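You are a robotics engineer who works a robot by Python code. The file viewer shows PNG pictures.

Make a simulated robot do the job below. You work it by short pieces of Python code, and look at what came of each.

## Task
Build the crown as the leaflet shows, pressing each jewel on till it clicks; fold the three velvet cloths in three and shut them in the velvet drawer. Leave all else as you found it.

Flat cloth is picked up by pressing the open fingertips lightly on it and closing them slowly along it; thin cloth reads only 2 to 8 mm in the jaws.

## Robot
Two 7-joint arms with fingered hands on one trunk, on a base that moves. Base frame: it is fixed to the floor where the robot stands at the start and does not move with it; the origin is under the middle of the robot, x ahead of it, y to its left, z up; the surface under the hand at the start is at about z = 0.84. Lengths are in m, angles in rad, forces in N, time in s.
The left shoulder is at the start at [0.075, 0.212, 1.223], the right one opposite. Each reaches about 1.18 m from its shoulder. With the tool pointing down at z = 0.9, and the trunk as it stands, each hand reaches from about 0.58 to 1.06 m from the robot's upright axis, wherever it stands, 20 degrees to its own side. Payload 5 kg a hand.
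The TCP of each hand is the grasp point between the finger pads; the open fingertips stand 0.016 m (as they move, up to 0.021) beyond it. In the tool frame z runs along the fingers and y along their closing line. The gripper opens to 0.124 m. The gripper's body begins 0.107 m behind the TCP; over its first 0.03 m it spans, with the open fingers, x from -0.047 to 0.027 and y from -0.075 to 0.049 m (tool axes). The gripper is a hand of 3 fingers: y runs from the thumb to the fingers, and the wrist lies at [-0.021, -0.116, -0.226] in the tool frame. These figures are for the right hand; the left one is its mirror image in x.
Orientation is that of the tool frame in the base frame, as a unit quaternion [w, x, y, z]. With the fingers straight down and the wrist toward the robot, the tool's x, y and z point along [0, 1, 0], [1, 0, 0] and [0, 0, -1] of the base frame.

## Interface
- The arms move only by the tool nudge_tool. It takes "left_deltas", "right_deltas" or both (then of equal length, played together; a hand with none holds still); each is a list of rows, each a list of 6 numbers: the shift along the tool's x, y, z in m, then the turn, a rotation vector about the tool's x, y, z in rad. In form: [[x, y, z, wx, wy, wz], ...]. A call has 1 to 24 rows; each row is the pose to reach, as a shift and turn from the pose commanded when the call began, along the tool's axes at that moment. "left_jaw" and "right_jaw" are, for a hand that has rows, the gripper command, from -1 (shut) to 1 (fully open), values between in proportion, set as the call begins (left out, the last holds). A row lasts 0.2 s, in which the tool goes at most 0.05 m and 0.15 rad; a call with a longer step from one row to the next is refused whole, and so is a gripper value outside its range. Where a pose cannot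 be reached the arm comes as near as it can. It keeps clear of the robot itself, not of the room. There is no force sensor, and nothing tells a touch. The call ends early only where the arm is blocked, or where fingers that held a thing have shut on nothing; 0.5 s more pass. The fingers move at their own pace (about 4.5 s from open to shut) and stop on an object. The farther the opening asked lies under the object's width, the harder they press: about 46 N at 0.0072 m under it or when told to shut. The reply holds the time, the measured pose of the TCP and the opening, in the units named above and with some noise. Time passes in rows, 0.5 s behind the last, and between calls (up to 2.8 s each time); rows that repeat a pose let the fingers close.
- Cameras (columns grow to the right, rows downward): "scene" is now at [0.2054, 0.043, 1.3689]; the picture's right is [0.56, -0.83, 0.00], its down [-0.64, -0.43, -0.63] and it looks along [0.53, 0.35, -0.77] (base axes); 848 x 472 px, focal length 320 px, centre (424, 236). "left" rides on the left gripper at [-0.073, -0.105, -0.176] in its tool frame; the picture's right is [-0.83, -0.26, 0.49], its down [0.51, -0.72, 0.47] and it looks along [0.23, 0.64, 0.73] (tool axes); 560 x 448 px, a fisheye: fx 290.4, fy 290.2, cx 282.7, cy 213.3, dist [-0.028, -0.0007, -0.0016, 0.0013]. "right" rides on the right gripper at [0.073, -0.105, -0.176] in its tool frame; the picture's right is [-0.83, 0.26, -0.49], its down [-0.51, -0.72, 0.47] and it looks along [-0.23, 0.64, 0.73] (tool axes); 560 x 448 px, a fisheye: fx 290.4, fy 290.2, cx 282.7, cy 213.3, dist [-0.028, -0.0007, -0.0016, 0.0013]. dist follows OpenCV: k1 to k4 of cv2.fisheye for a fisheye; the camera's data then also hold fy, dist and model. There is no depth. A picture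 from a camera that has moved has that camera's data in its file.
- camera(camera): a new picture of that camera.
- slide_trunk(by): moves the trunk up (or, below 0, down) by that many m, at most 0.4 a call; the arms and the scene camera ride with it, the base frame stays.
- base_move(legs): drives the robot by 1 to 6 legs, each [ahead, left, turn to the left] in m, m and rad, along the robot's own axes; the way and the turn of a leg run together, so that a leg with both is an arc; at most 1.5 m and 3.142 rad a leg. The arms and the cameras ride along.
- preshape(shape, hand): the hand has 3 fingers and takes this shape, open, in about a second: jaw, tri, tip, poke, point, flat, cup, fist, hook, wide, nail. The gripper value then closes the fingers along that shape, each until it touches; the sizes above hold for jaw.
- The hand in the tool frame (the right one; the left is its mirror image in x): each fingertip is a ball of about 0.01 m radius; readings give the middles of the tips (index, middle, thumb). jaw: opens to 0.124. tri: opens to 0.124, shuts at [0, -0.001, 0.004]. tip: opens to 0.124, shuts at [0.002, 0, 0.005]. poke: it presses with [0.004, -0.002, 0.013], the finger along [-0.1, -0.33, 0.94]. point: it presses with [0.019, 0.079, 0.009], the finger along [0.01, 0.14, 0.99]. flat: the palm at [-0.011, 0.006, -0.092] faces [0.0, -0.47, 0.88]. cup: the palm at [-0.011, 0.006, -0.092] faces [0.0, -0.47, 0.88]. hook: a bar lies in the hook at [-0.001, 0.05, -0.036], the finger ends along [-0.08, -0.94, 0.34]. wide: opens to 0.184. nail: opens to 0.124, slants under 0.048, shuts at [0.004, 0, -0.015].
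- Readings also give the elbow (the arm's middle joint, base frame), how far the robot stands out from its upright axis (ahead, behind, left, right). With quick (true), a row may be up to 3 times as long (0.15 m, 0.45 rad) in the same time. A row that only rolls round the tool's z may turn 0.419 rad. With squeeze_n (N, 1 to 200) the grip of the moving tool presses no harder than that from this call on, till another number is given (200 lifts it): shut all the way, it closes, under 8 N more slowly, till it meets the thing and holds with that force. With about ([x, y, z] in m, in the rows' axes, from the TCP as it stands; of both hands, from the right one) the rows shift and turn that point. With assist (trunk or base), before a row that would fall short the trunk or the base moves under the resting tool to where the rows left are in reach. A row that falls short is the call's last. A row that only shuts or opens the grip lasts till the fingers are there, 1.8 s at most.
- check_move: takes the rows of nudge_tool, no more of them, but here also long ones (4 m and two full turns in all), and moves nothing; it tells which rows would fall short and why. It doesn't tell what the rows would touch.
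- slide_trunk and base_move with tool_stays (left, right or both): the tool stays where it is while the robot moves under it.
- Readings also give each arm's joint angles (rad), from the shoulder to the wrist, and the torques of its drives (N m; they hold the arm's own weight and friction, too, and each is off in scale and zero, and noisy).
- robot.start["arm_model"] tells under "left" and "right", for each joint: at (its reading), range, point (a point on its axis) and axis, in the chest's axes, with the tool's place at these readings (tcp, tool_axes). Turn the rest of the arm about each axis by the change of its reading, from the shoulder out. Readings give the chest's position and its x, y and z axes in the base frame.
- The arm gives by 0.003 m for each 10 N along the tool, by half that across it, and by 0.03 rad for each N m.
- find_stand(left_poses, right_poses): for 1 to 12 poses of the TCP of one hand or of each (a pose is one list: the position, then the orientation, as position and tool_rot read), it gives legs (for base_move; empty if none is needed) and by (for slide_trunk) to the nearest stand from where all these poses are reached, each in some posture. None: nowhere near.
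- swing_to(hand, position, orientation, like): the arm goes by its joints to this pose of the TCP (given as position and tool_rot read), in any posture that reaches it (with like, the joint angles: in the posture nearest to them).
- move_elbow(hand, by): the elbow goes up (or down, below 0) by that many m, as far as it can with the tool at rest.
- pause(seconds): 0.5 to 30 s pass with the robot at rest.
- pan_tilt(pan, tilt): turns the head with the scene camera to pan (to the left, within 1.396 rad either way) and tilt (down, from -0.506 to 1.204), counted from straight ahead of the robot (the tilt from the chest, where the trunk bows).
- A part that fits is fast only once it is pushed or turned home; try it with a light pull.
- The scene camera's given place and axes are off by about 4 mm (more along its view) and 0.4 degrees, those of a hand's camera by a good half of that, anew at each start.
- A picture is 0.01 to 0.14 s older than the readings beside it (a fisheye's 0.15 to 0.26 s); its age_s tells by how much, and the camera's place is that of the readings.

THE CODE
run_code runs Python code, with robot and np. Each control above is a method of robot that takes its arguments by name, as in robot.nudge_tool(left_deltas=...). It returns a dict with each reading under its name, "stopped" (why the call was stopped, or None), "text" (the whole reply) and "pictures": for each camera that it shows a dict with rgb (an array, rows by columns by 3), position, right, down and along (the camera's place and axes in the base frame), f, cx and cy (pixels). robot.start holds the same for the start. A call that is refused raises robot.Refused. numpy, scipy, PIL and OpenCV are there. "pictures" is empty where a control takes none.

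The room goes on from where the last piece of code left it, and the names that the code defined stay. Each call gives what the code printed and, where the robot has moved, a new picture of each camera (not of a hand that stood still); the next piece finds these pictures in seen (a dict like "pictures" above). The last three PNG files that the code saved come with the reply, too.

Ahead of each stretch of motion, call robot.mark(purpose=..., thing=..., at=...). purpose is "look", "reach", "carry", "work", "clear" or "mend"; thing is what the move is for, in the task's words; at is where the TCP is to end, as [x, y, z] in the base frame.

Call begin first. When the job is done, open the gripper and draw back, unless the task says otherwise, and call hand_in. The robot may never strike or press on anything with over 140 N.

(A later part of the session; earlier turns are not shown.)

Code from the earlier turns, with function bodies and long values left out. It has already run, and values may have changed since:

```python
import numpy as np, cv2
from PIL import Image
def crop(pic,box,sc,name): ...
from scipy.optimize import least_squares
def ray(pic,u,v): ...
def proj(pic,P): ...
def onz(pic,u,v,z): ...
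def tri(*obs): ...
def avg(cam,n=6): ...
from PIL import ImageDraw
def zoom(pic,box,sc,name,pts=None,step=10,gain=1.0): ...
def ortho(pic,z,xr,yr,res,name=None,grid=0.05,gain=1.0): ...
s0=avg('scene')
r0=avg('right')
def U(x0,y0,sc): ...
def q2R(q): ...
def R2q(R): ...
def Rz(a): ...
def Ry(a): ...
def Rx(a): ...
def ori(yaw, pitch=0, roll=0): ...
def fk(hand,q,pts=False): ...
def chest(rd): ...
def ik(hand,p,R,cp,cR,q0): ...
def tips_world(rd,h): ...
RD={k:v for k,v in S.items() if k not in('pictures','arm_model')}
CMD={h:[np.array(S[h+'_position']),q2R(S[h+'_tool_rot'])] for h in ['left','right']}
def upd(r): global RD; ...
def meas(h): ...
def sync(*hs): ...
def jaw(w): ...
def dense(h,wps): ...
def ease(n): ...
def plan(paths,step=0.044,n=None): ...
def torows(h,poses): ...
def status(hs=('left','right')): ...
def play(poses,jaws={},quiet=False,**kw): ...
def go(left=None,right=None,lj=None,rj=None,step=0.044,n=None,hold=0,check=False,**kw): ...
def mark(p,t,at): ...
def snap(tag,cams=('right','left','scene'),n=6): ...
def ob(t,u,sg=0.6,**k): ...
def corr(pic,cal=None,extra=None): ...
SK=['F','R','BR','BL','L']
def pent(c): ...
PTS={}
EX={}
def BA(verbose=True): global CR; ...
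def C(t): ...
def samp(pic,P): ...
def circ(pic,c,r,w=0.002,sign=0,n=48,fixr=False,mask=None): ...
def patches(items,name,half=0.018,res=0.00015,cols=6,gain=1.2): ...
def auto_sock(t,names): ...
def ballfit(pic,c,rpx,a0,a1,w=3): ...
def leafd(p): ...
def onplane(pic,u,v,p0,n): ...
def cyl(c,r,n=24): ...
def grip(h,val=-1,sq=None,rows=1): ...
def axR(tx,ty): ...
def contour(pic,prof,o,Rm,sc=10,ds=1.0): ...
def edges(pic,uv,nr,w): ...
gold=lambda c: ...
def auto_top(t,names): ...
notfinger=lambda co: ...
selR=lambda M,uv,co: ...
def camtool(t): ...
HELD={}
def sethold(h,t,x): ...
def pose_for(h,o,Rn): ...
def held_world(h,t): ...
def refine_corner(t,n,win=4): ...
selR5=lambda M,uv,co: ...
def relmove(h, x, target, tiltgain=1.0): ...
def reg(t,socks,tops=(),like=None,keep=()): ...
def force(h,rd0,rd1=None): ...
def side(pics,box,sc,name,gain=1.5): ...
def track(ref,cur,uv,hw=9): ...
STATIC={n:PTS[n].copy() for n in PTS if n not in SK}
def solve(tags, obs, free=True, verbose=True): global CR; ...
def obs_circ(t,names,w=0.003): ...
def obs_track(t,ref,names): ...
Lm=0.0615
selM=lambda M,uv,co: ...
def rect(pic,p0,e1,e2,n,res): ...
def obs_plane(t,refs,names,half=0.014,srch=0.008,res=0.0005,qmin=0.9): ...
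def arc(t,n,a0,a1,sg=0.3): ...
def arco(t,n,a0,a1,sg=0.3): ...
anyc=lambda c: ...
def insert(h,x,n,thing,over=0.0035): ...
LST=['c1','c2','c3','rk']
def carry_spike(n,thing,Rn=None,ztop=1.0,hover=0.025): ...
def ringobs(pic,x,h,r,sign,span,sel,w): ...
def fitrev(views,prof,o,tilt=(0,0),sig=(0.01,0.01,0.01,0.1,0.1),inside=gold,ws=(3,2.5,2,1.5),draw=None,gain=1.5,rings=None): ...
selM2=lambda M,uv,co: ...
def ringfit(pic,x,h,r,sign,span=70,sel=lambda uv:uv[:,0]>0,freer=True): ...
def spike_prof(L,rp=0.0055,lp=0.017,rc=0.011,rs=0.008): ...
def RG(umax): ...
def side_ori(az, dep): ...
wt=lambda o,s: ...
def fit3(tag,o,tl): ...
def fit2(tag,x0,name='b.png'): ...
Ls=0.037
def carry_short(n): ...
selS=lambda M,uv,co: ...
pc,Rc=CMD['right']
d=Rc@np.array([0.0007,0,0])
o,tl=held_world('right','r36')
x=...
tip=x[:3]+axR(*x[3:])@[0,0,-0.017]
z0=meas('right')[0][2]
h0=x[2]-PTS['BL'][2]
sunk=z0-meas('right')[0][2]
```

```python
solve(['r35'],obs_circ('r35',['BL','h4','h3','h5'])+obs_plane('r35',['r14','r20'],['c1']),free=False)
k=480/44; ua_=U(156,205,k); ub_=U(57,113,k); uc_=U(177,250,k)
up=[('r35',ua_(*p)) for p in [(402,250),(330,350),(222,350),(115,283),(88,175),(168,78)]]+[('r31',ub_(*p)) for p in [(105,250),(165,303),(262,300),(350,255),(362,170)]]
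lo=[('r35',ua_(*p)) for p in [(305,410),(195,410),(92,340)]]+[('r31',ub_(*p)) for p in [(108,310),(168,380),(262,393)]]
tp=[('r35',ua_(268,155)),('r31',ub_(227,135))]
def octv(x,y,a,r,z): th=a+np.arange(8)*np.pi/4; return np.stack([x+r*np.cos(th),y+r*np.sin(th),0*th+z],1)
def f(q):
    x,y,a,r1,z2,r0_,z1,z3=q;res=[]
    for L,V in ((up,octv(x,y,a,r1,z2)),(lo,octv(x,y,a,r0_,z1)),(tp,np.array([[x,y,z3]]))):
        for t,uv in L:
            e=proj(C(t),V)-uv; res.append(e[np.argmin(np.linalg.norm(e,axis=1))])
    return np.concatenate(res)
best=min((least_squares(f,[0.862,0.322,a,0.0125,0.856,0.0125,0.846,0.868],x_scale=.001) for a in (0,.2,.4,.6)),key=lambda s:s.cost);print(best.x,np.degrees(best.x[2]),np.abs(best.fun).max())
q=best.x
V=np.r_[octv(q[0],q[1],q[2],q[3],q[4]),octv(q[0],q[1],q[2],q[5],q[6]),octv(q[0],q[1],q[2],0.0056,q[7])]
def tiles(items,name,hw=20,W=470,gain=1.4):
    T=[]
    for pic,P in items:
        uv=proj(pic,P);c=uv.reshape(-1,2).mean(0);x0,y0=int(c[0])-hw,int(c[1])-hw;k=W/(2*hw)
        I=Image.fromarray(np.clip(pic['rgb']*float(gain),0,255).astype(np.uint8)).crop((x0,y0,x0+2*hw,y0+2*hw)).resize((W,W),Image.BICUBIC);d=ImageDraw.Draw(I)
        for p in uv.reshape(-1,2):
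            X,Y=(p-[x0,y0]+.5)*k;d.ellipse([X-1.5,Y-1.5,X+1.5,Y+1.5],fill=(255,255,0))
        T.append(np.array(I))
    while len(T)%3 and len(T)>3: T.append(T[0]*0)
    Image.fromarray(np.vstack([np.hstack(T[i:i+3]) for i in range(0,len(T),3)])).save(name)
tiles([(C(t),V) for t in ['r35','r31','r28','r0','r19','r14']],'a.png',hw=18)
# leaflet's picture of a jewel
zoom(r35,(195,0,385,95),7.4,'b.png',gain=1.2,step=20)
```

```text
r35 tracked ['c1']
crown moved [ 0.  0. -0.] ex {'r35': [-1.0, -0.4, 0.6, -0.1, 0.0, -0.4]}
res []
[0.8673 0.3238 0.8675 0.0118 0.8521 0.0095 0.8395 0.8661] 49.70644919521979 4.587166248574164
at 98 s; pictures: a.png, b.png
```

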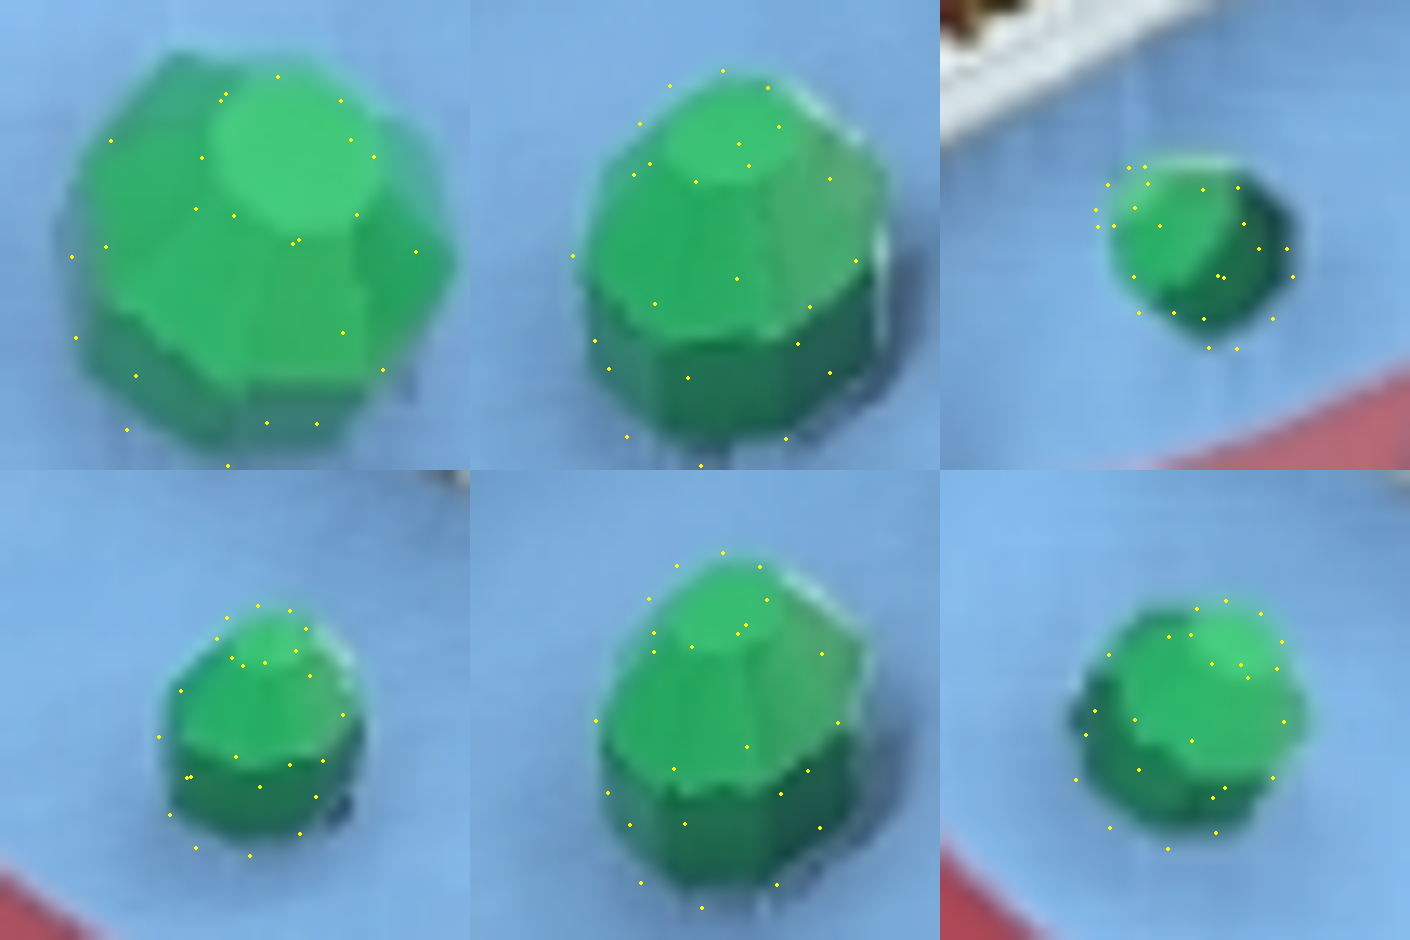

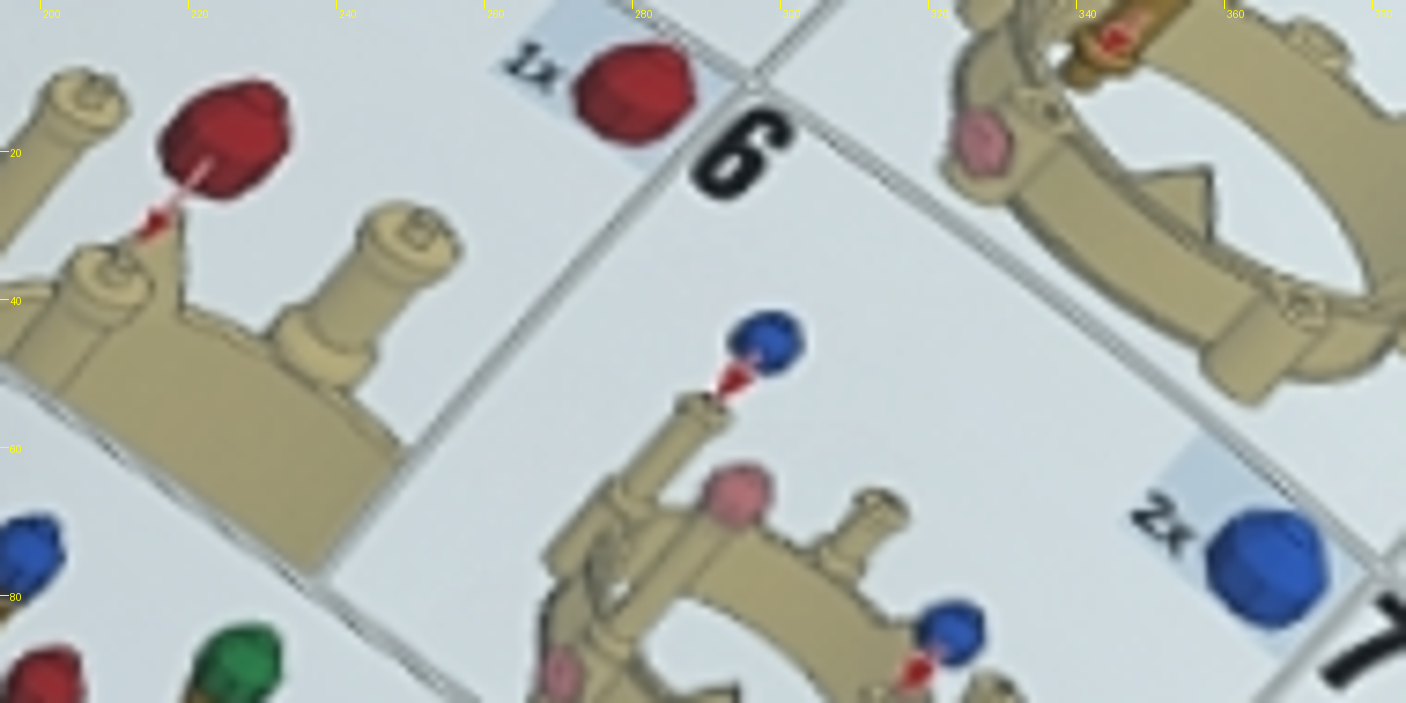

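```python
best=min((least_squares(f,[x_,y_,a,0.0125,0.853,0.0105,0.842,0.866],x_scale=.001,loss='soft_l1') for a in (0,.2,.4,.6) for x_ in (0.866,0.868) for y_ in (0.321,0.323)),key=lambda s:s.cost);print(best.x,np.degrees(best.x[2]),np.abs(best.fun).max())
q=best.x
V=np.r_[octv(q[0],q[1],q[2],q[3],q[4]),octv(q[0],q[1],q[2],q[5],q[6]),octv(q[0],q[1],q[2],0.005,q[7])]
tiles([(C(t),V) for t in ['r35','r31','r28','r0','r19','r14']],'a.png',hw=18)
```

```text
[0.8693 0.324  0.5203 0.0127 0.8546 0.013  0.8446 0.8638] 29.809263917320223 1.427295705076773
at 98 s; pictures: a.png
```

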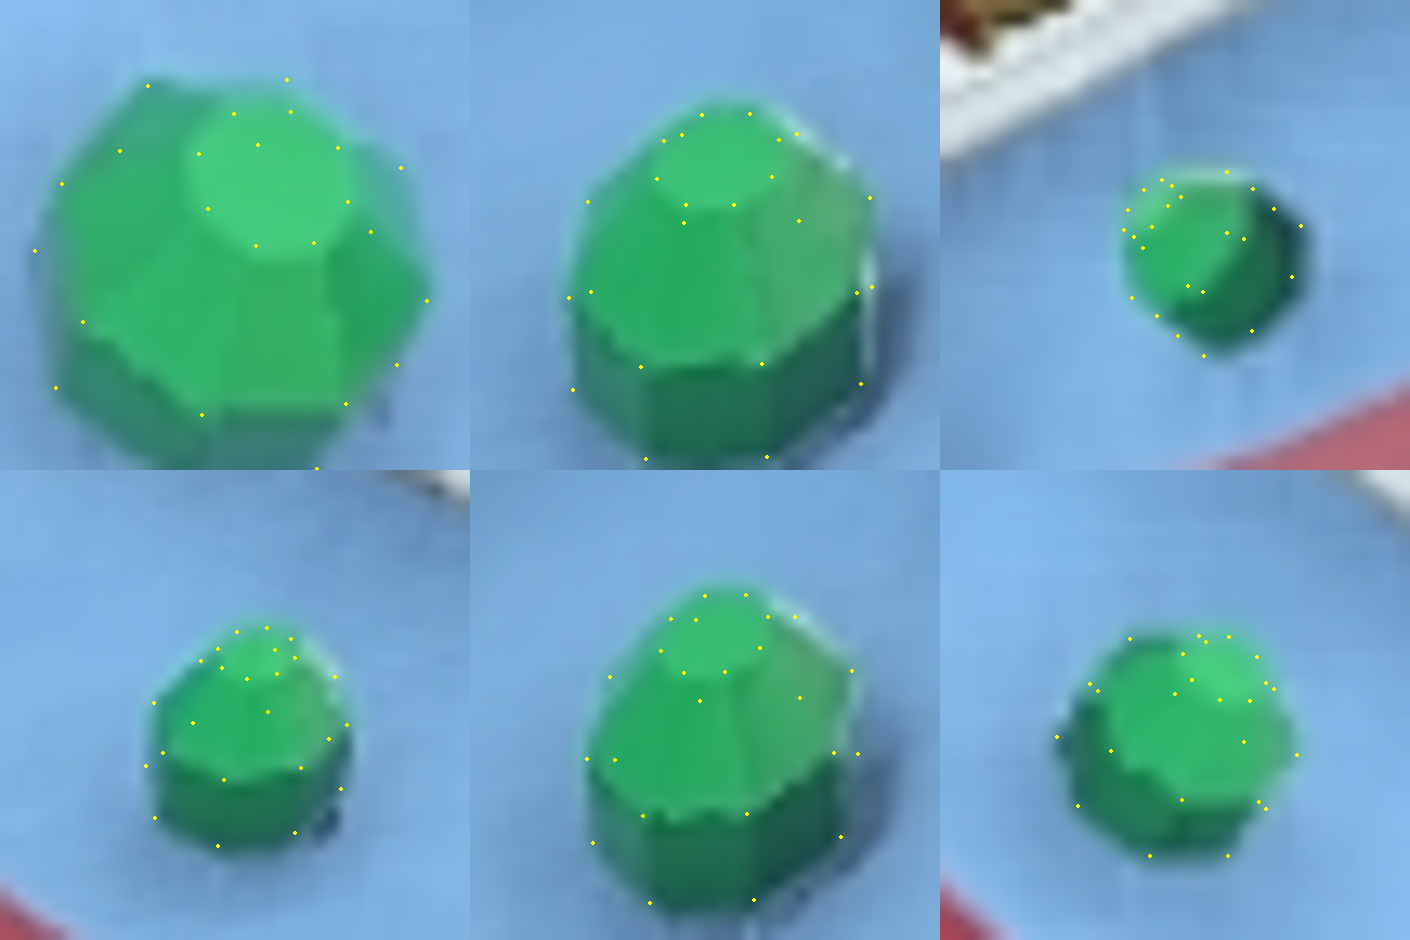

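```python
ZT=0.843
JP=np.array([(0,0.0119),(0.0118,0.0124),(0.0218,0.0054)])
cols={'red':lambda c:(c[...,0]>1.8*c[...,1])&(c[...,0]>1.6*c[...,2]),'blue':lambda c:(c[...,2]>1.9*c[...,0])&(c[...,2]>1.35*c[...,1]),'green':lambda c:(c[...,1]>1.6*c[...,0])&(c[...,1]>1.15*c[...,2])}
JW={}
for n,cn,p0,ts in [('red','red',[0.863,0.499],['r0','r14','r20','r19','r5']),('blue1','blue',[0.851,0.453],['r0','r19','r5','r12']),('green1','green',[0.869,0.324],['r0','r35','r31','r14'])]:
    x=fitrev([(C(t),None) for t in ts[:3]],JP,np.r_[p0,ZT],sig=(.01,.01,.0005,.001,.001),inside=cols[cn],ws=(5,4,3,2,1.5),draw={'red':'a.png','blue1':'b.png','green1':'c.png'}[n]);JW[n]=x[:3]
cp,cR=chest(RD)
TOP={n:PTS[n]+[0,0,L] for n,L in zip(SK,[0.086,Lm,Ls,Ls,Lm])}
CT=np.array([0.073,-0.105,-0.176]);CRt=np.array([[-0.83,0.26,-0.49],[-0.51,-0.72,0.47],[-0.23,0.64,0.73]]).T
def vcam(h,p,R):
    m=np.diag([1,1,1.]) if h=='right' else np.diag([-1,1,1.])
    A=m@CRt
    if h=='left': A=A*np.array([-1,1,1])
    q=dict(r0);q['position']=np.array(p)+R@m@CT;q['right'],q['down'],q['along']=(R@A).T;return q
for p,a in [([0.78,-0.05,0.92],(70,15,0)),([0.76,-0.05,0.93],(65,20,0)),([0.76,-0.06,0.93],(60,20,15)),([0.75,-0.06,0.94],(60,25,0)),([0.76,-0.05,0.95],(70,25,0))]:
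    R=ori(*a);v=vcam('right',p,R);q,e,er=ik('right',p,R,cp,cR,RD['right_joint angles'])
    print(p,a,'cam',v['position'].round(3),proj(v,np.array([TOP[n] for n in SK])).round(0).tolist(),q.round(2),round(e,3))
for n in SK:
    for yaw in (0,-20,-40):
        q,e,er=ik('left',TOP[n]+[0,0,0.035],ori(yaw),cp,cR,RD['left_joint angles']);print(n,yaw,q.round(2),round(e,3),round(er,3))
```

```text
fit o [0.8727 0.5045 0.84  ] tilt deg [ 0. -0.] sd mm/deg [0.66 0.65 0.7  0.06 0.06] n [36, 40, 43] med 0.12
fit o [0.8574 0.4531 0.8432] tilt deg [-0. -0.] sd mm/deg [0.27 0.56 0.38 0.06 0.06] n [38, 52, 0] med 0.32
fit o [0.8691 0.324  0.8425] tilt deg [0. 0.] sd mm/deg [0.16 0.15 0.25 0.06 0.06] n [41, 45, 56] med 0.31
[0.78, -0.05, 0.92] (70, 15, 0) cam [ 0.661 -0.163  1.063] [[160.0, 41.0], [198.0, 116.0], [274.0, 156.0], [261.0, 112.0], [205.0, 60.0]] [ 1.38  0.63 -0.8   1.65  1.48 -1.09 -0.55] 0.0
[0.76, -0.05, 0.93] (65, 20, 0) cam [ 0.627 -0.163  1.059] [[156.0, 62.0], [203.0, 138.0], [270.0, 172.0], [249.0, 129.0], [193.0, 79.0]] [ 1.35  0.72 -0.83  1.77  1.45 -0.93 -0.43] 0.0
[0.76, -0.06, 0.93] (60, 20, 15) cam [ 0.657 -0.189  1.072] [[134.0, 99.0], [186.0, 157.0], [263.0, 174.0], [241.0, 139.0], [178.0, 106.0]] [ 1.25  0.6  -0.6   1.65  1.55 -1.15 -0.43] 0.0
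[0.75, -0.06, 0.94] (60, 25, 0) cam [ 0.602 -0.17   1.055] [[144.0, 76.0], [196.0, 150.0], [255.0, 180.0], [230.0, 139.0], [175.0, 92.0]] [ 1.34  0.82 -0.89  1.86  1.43 -0.75 -0.32] 0.0
[0.76, -0.05, 0.95] (70, 25, 0) cam [ 0.633 -0.184  1.065] [[160.0, 90.0], [199.0, 162.0], [264.0, 198.0], [247.0, 158.0], [195.0, 108.0]] [ 1.24  0.63 -0.63  1.74  1.53 -1.04 -0.6 ] 0.0
F 0 [-0.54  2.29  1.02  2.3   1.06 -1.17  1.58] 0.0 0.0
F -20 [-0.54  2.2   1.    2.28  1.12 -0.93  1.16] 0.0 0.0
F -40 [-0.43  2.21  0.86  2.21  1.37 -0.66  0.66] 0.0 0.0
R 0 [-0.64  2.51  1.05  2.11  1.06 -1.14  1.64] 0.0 0.0
R -20 [-0.67  2.43  1.08  2.09  1.09 -0.92  1.24] 0.0 0.0
R -40 [-0.59  2.42  0.96  2.04  1.32 -0.64  0.77] 0.0 0.0
BR 0 [-0.72  2.52  1.04  1.87  1.07 -1.01  1.45] 0.0 0.0
BR -20 [-0.68  2.48  0.98  1.85  1.19 -0.75  1.05] 0.0 0.0
BR -40 [-0.59  2.52  0.83  1.77  1.61 -0.47  0.44] 0.0 0.0
BL 0 [-0.65  2.34  0.96  1.91  1.08 -0.92  1.33] 0.0 0.0
BL -20 [-0.61  2.32  0.88  1.86  1.27 -0.66  0.87] 0.0 0.0
BL -40 [-0.39  2.52  0.49  1.78  2.15 -0.27 -0.09] 0.0 0.0
L 0 [-0.57  2.16  0.95  2.17  1.04 -1.04  1.36] 0.0 0.0
L -20 [-0.52  2.11  0.89  2.12  1.19 -0.79  0.91] 0.0 0.0
L -40 [-0.14  2.52  0.24  2.04  2.24 -0.14 -0.13] 0.0 0.0
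at 98 s; pictures: a.png, b.png, c.png
```

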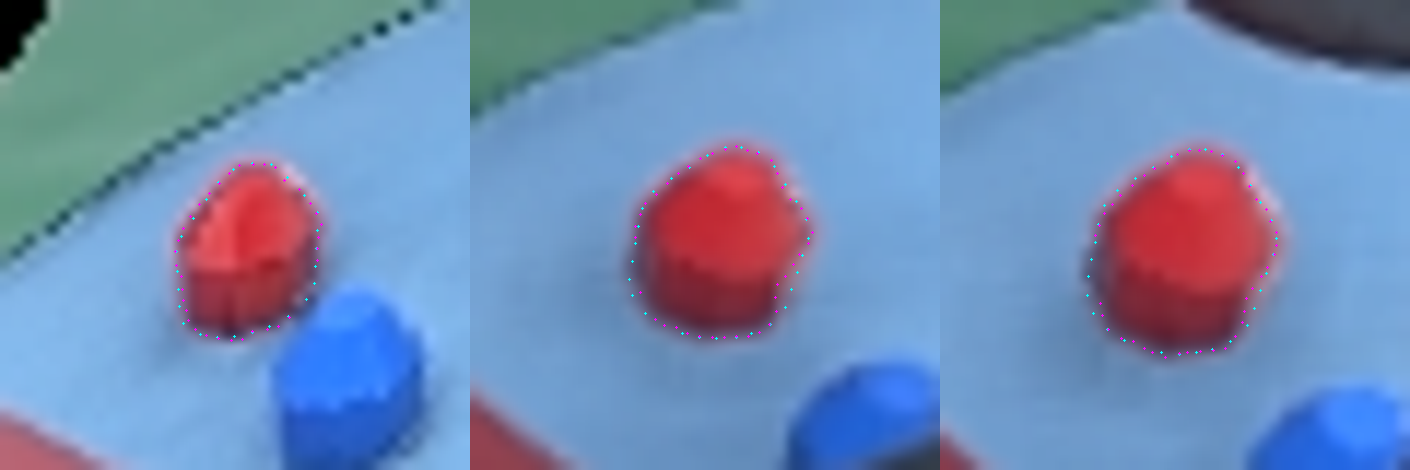

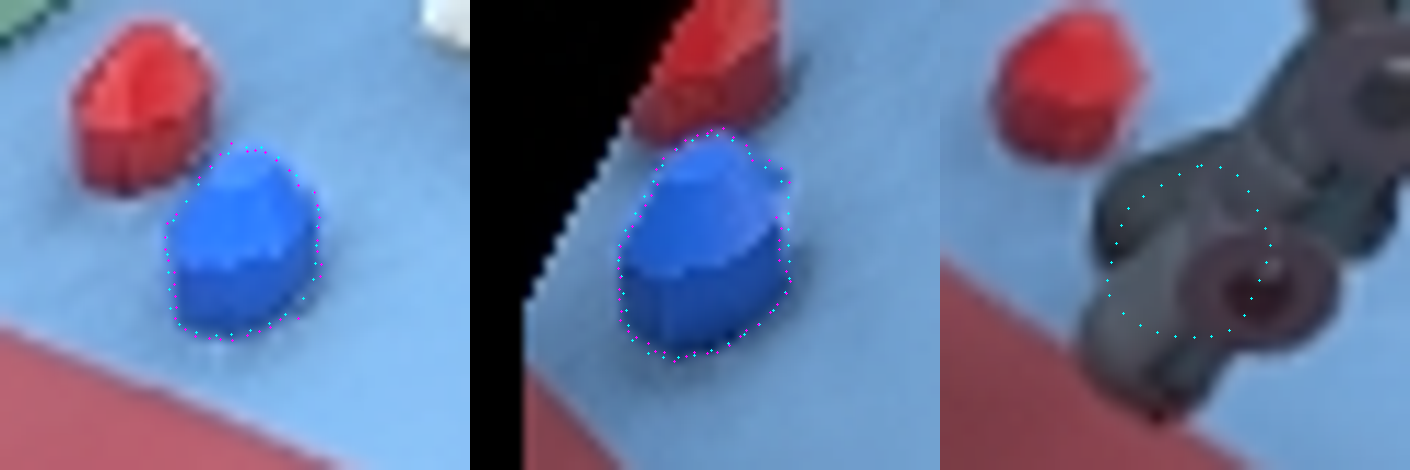

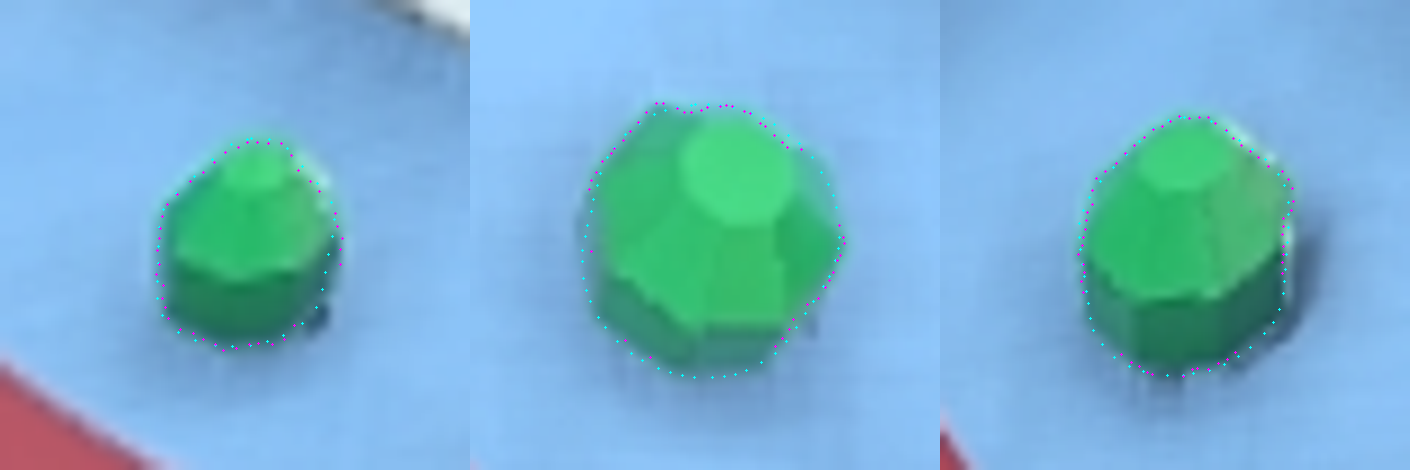

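```python
qL=np.array(RD['left_joint angles']);print(qL,RD['left_elbow'])
pH=np.array([0.85,0.505,0.95]);RH=ori(-15)
for q0 in ([1.75,0.5,-1.25,1.3,0.75,-1.3,0.8],[1.75,0.5,1.25,1.3,-0.75,-1.3,-0.8],[1.5,0.8,-0.8,1.3,1.5,-1.2,-0.5],[1.2,0.6,0.0,1.3,0.75,-1.45,-0.5]):
    q,e,er=ik('left',pH,RH,cp,cR,q0);P=(cR@fk('left',q,True)[2].T).T+cp
    path=np.array([cR@fk('left',qL+(q-qL)*a)[0]+cp for a in np.linspace(0,1,9)])
    print(q.round(2),round(e,3),'elbow',P[3].round(2),'dq',np.abs(q-qL).max().round(2));print(path.round(2).tolist())
print(robot.find_stand(left_poses=[list(np.r_[p,R2q(R)]) for p,R in [([1.09,0.545,0.86],ori(-20)),([1.0,0.527,0.86],ori(-20)),(TOP['L']+[0,0,.03],ori(-20)),(TOP['BL']+[0,0,.03],ori(-20)),(TOP['BR']+[0,0,.03],ori(-20))]])['text'])
```

```text
[-0.478  2.039  0.611  1.674  2.232 -0.581 -0.677] [0.2848, 0.6289, 1.3311]
[ 1.6   1.08 -0.99  1.39  1.35 -1.05 -0.04] 0.0 elbow [0.31 0.62 1.13] dq 2.08
[[0.74, 0.41, 0.93], [0.72, 0.53, 0.97], [0.69, 0.62, 0.98], [0.67, 0.68, 0.97], [0.66, 0.69, 0.94], [0.68, 0.68, 0.91], [0.73, 0.63, 0.89], [0.79, 0.57, 0.91], [0.85, 0.5, 0.95]]
[ 1.71 -0.13  1.15  1.39 -0.5  -1.68 -1.26] 0.0 elbow [0.53 0.18 1.07] dq 2.74
[[0.74, 0.41, 0.93], [0.75, 0.58, 1.08], [0.71, 0.75, 1.17], [0.62, 0.89, 1.19], [0.56, 0.97, 1.12], [0.56, 0.97, 1.01], [0.64, 0.88, 0.91], [0.75, 0.71, 0.88], [0.85, 0.5, 0.95]]
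[ 1.47  1.03 -0.76  1.39  1.26 -1.14 -0.07] 0.0 elbow [0.31 0.61 1.09] dq 1.95
[[0.74, 0.41, 0.93], [0.72, 0.53, 0.97], [0.69, 0.62, 0.99], [0.67, 0.68, 0.97], [0.66, 0.7, 0.94], [0.68, 0.68, 0.91], [0.72, 0.64, 0.9], [0.78, 0.58, 0.91], [0.85, 0.5, 0.95]]
[ 1.23  0.6   0.03  1.39  0.74 -1.56 -0.34] 0.0 elbow [0.37 0.48 0.95] dq 1.71
[[0.74, 0.41, 0.93], [0.72, 0.54, 0.98], [0.69, 0.64, 1.01], [0.66, 0.71, 0.99], [0.65, 0.74, 0.96], [0.66, 0.73, 0.92], [0.71, 0.68, 0.9], [0.78, 0.6, 0.9], [0.85, 0.5, 0.95]]
legs: [[0.225, 0.075, 0.0]]
by: -0.3
at 98 s; pictures: scene
```

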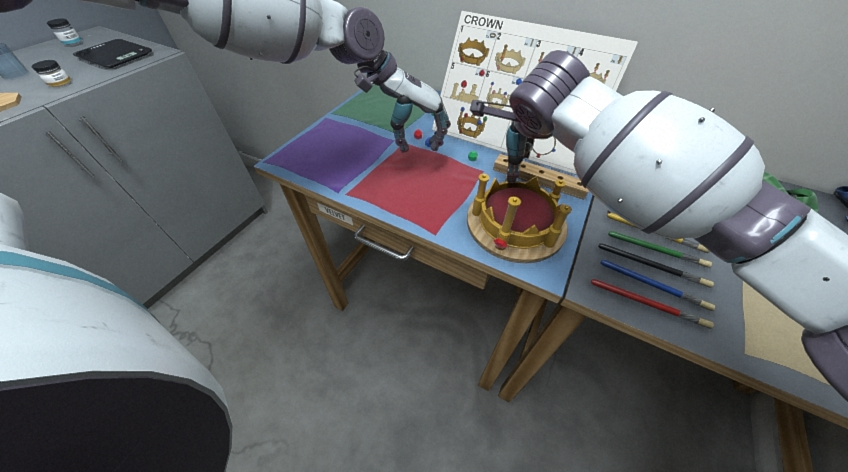

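```python
PO=(np.array([0.75,-0.06,0.94]),ori(60,25,0))
mark('clear','short spike',PO[0])
r=robot.preshape(shape='tip',hand='left');upd(r)
p,R=CMD['right'];pl,Rl=CMD['left']
r=go(right=[(p+[0,0,0.035],R),([0.785,0.12,1.0],ori(28,7)),([0.77,0.0,0.99],ori(50,19)),PO],left=[(pl+[0,0.03,0.05],Rl)],lj=jaw(0.044),n=12)
pH=np.array([0.85,0.505,0.96])
mark('reach','red jewel',pH)
r=robot.swing_to(hand='left',position=[float(v) for v in pH],orientation=R2q(RH),like=[1.55,1.0,-0.9,1.39,1.3,-1.1,-0.05]);upd(r);CMD['left']=[pH.copy(),RH]
print(r['text']);status()
```

```text
t 102.2
left pos [0.7397 0.44   0.9797] err mm [-0.3  0.  -0.3] rot err deg [0.06 0.15 0.28] open 0.041
right pos [ 0.7497 -0.0596  0.9401] err mm [-0.3  0.4  0.1] rot err deg [ 0.18 -0.15 -0.05] open 0.0426
t: 109.3
left_position: [0.8495, 0.5054, 0.9597]
left_tool_rot: [0.001, 0.794, 0.607, 0.001]
left_opening: 0.041
left_shape: tip
left_fingertips: [[-0.0014, 0.0322, 0.0058], [0.0128, -0.0039, -0.0571], [0.0004, -0.0338, 0.0034]]
left_joint angles: [1.546, 1.061, -0.869, 1.391, 1.318, -1.107, -0.054]
left_joint torques: [37.2, 14.22, 18.03, 5.87, 0.42, 1.13, -0.32]
left_elbow: [0.3101, 0.616, 1.1151]
right_position: [0.7493, -0.0599, 0.94]
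right_tool_rot: [0.058, 0.253, 0.943, 0.21]
right_opening: 0.0426
right_shape: tip
right_fingertips: [[0.0014, 0.0296, 0.0047], [-0.0138, -0.0053, -0.0573], [0.0001, -0.031, 0.0034]]
right_joint angles: [1.559, 0.902, -1.185, 1.866, 1.52, -0.569, -0.286]
right_joint torques: [35.72, 8.43, 19.6, 2.25, -0.36, 2.67, 0.49]
right_elbow: [0.3641, -0.5671, 1.0769]
trunk travel left (down, up): [-0.418, 0.146]
robot x, y, heading: [0.0025, 0.0034, -0.003]
stands out: [0.9, 0.26, 0.71, 0.66]
chest position: [0.0577, 0.0002, 1.2321]
chest axes: [[0.8792, -0.0001, -0.4765], [0.0, 1.0, -0.0001], [0.4765, 0.0001, 0.8792]]
head pan, tilt: [0.592, 0.883]
left pos [0.8495 0.5054 0.9597] err mm [-0.5  0.4 -0.3] rot err deg [-0.02 -0.16 -0.21] open 0.041
right pos [ 0.7493 -0.0599  0.94  ] err mm [-0.7  0.1  0. ] rot err deg [ 0.05 -0.23 -0.08] open 0.0426
at 109 s; pictures: scene, right, left
```

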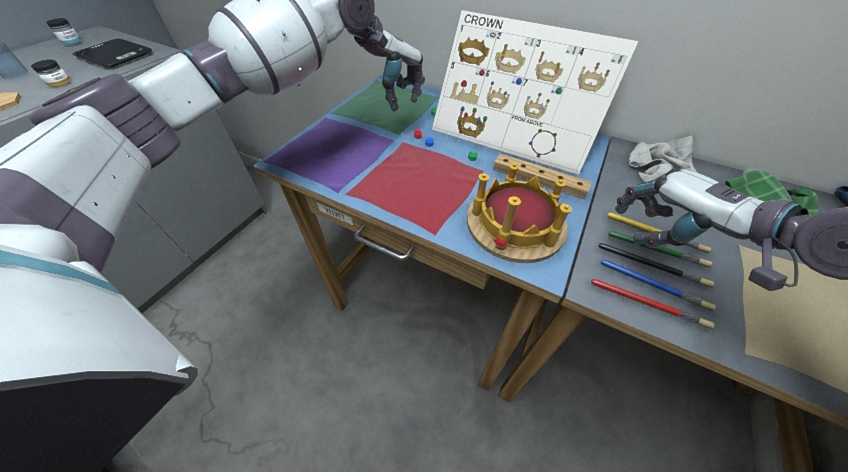

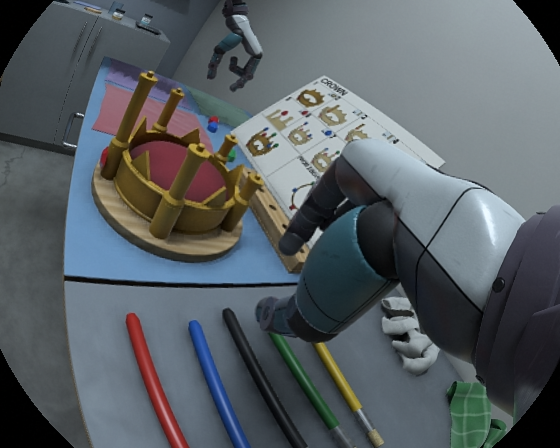

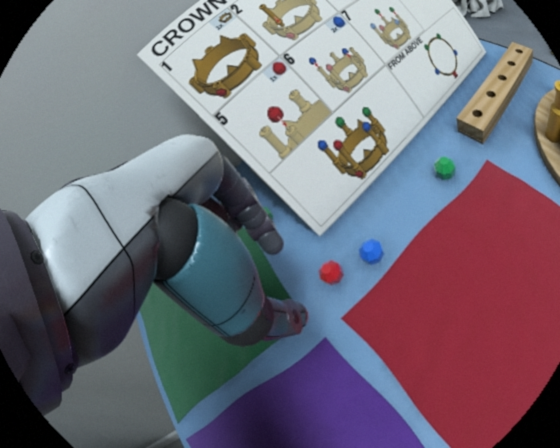

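```python
snap(40)
EX['l40']=np.zeros(6);EX['r40']=np.zeros(6)
solve(['l40'],obs_circ('l40',['h1','h2','h3','h4'],w=0.005)+obs_plane('l40',['l1','r5','r0'],['c1','c3','rk'],srch=0.01),free=False)
print('tool world - told',camtool('l40')[0]-meas('left')[0])
def octa(pic,c,cn,rad=0.0128,z=0.0118):
    # angle of the girdle's corners from the outline of the jewel
    best=[]
    for a in np.radians(np.arange(0,45,1.5)):
        V=np.r_[octv(c[0],c[1],a,rad,c[2]+z),octv(c[0],c[1],a,rad-0.0004,c[2]),octv(c[0],c[1],a,0.0055,c[2]+0.0218)]
        uv=proj(pic,V);H=uv[cv2.convexHull(uv.astype(np.float32),returnPoints=False)[:,0]]
        P=[];N=[]
        for i in range(len(H)):
            A,B=H[i],H[(i+1)%len(H)];L=np.linalg.norm(B-A);n=np.array([B[1]-A[1],A[0]-B[0]])/L;n*=np.sign(n@((A+B)/2-H.mean(0)))
            for s in np.arange(0.35,L,0.7): P.append(A+(B-A)*s/L);N.append(n)
        P=np.array(P);N=np.array(N);E,g,ci,co=edges(pic,P,N,2);ok=(g>4)&cols[cn](ci);d=((E-P)*N).sum(1)[ok]
        A=np.c_[N[ok],np.ones(ok.sum())];res=d-A@np.linalg.lstsq(A,d,rcond=None)[0];best.append((np.mean(np.minimum(res**2,0.5)),np.degrees(a)))
    print('octagon',[(round(a),round(e*100,1)) for e,a in best[::2]]);return min(best)[1]
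res={}
for n,cn in [('red','red'),('blue1','blue'),('green1','green')]:
    x=fitrev([(C('l40'),None)],JP,np.r_[JW[n][:2],ZT],sig=(.01,.01,.00005,.001,.001),inside=cols[cn],ws=(5,4,3,2,1.5));a=octa(C('l40'),x[:3],cn);res[n]=(x[:3],a);print(n,x[:3],'corner angle',a)
tiles([(C('l40'),np.r_[octv(*c[:2],np.radians(a),0.0128,ZT+0.0118),octv(*c[:2],np.radians(a),0.0055,ZT+0.0218)]) for c,a in res.values()],'a.png',gain=1.1)
zoom(r40,(90,50,290,230),6.5,'b.png',pts=proj(C('r40'),np.array([TOP[n] for n in SK])),gain=1.4)
```

```text
skip l40 h1 0.0086 0.49 32
skip l40 h2 0.0099 0.29 20
skip l40 h3 0.0079 0.36 21
skip l40 h4 0.0053 0.26 23
l40 tracked []
crown moved [0. 0. 0.] ex {'l40': [0.0, 0.0, 0.0, 0.0, 0.0, 0.0]}
res []
tool world - told [0. 0. 0.]
fit o [0.8727 0.5045 0.843 ] tilt deg [0. 0.] sd mm/deg [10.   10.    0.05  0.06  0.06] n [0] med 0.0
numpy/_core/fromnumeric.py:3860: RuntimeWarning: Mean of empty slice.
  return _methods._mean(a, axis=axis, dtype=dtype,
numpy/_core/_methods.py:144: RuntimeWarning: invalid value encountered in scalar divide
  ret = ret.dtype.type(ret / rcount)
octagon [(0, np.float64(nan)), (3, np.float64(nan)), (6, np.float64(nan)), (9, np.float64(nan)), (12, np.float64(nan)), (15, np.float64(nan)), (18, np.float64(nan)), (21, np.float64(nan)), (24, np.float64(nan)), (27, np.float64(nan)), (30, np.float64(nan)), (33, np.float64(nan)), (36, np.float64(nan)), (39, np.float64(nan)), (42, np.float64(nan))]
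red [0.8727 0.5045 0.843 ] corner angle 0.0
fit o [0.8685 0.4543 0.843 ] tilt deg [-0.  0.] sd mm/deg [4.23 0.54 0.05 0.06 0.06] n [3] med 0.08
octagon [(0, np.float64(8.4)), (3, np.float64(24.0)), (6, np.float64(18.7)), (9, np.float64(21.0)), (12, np.float64(19.6)), (15, np.float64(22.0)), (18, np.float64(22.6)), (21, np.float64(17.0)), (24, np.float64(15.3)), (27, np.float64(23.5)), (30, np.float64(14.7)), (33, np.float64(17.7)), (36, np.float64(9.4)), (39, np.float64(9.5)), (42, np.float64(12.7))]
blue1 [0.8685 0.4543 0.843 ] corner angle 40.5
fit o [0.8638 0.3265 0.843 ] tilt deg [ 0. -0.] sd mm/deg [6.03 0.88 0.05 0.06 0.06] n [2] med 0.12
octagon [(0, np.float64(0.7)), (3, np.float64(0.7)), (6, np.float64(0.9)), (9, np.float64(1.6)), (12, np.float64(4.7)), (15, np.float64(6.7)), (18, np.float64(4.8)), (21, np.float64(3.0)), (24, np.float64(2.8)), (27, np.float64(6.4)), (30, np.float64(2.8)), (33, np.float64(2.7)), (36, np.float64(4.2)), (39, np.float64(2.8)), (42, np.float64(2.0))]
green1 [0.8638 0.3265 0.843 ] corner angle 7.499999999999999
at 109 s; pictures: a.png, b.png
```

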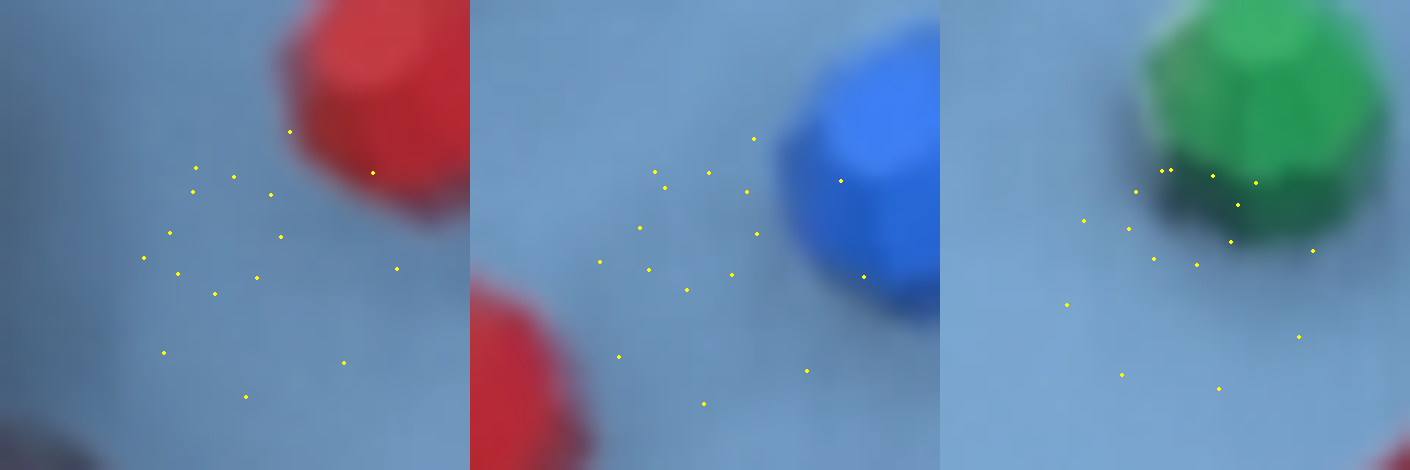

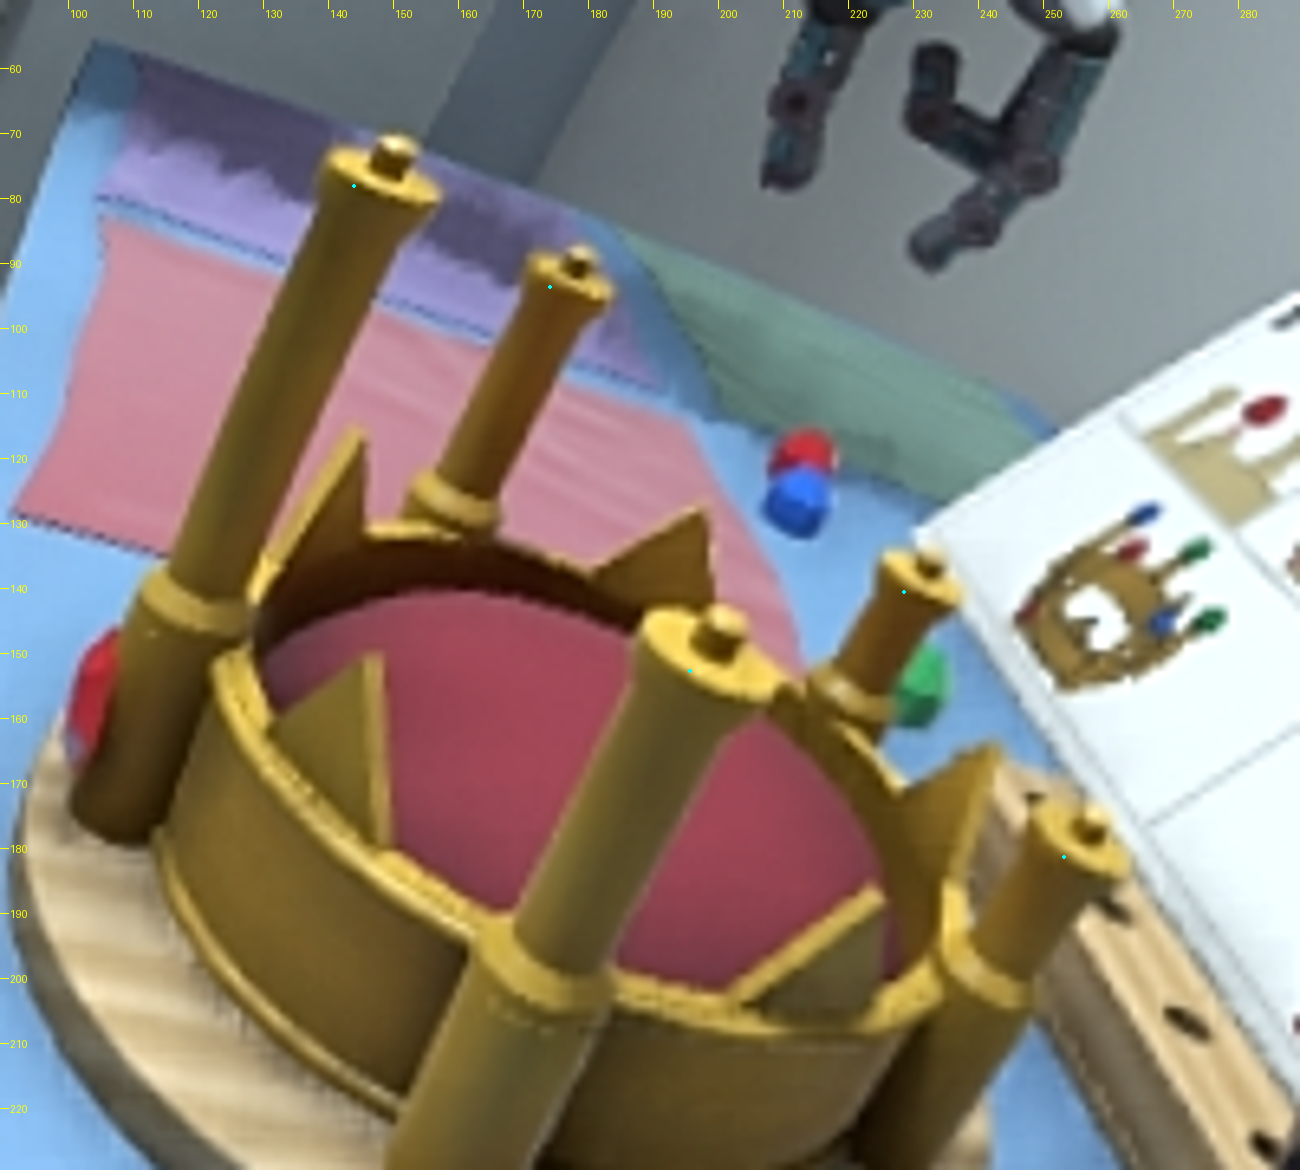

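```python
pic=C('l40');p,R=meas('left')
print(R.T@(l40['position']-p),R.T@l40['along'],R.T@l40['right']);print(seen['left']['position'] if 'left' in seen else None,l40['position'])
pts=np.array([STATIC[n] for n in ['c1','c3','h1','h2','h3','h4','h5','lbl','rk']]+[JW[n]+[0,0,0.012] for n in JW])
zoom(l40,(220,20,560,360),3.6,'a.png',pts=proj(pic,np.r_[pts,tips_world(RD,'left')]),step=20)
zoom(s0 if False else s40,(360,50,500,180),8,'b.png',pts=proj(corr(s40),np.r_[pts,tips_world(RD,'left')]))
```

```text
[-0.0723 -0.1046 -0.176 ] [0.2321 0.6402 0.7323] [-0.8297 -0.2626  0.4926]
[0.7291 0.4631 1.1354] [0.7291 0.4631 1.1354]
at 109 s; pictures: a.png, b.png
```

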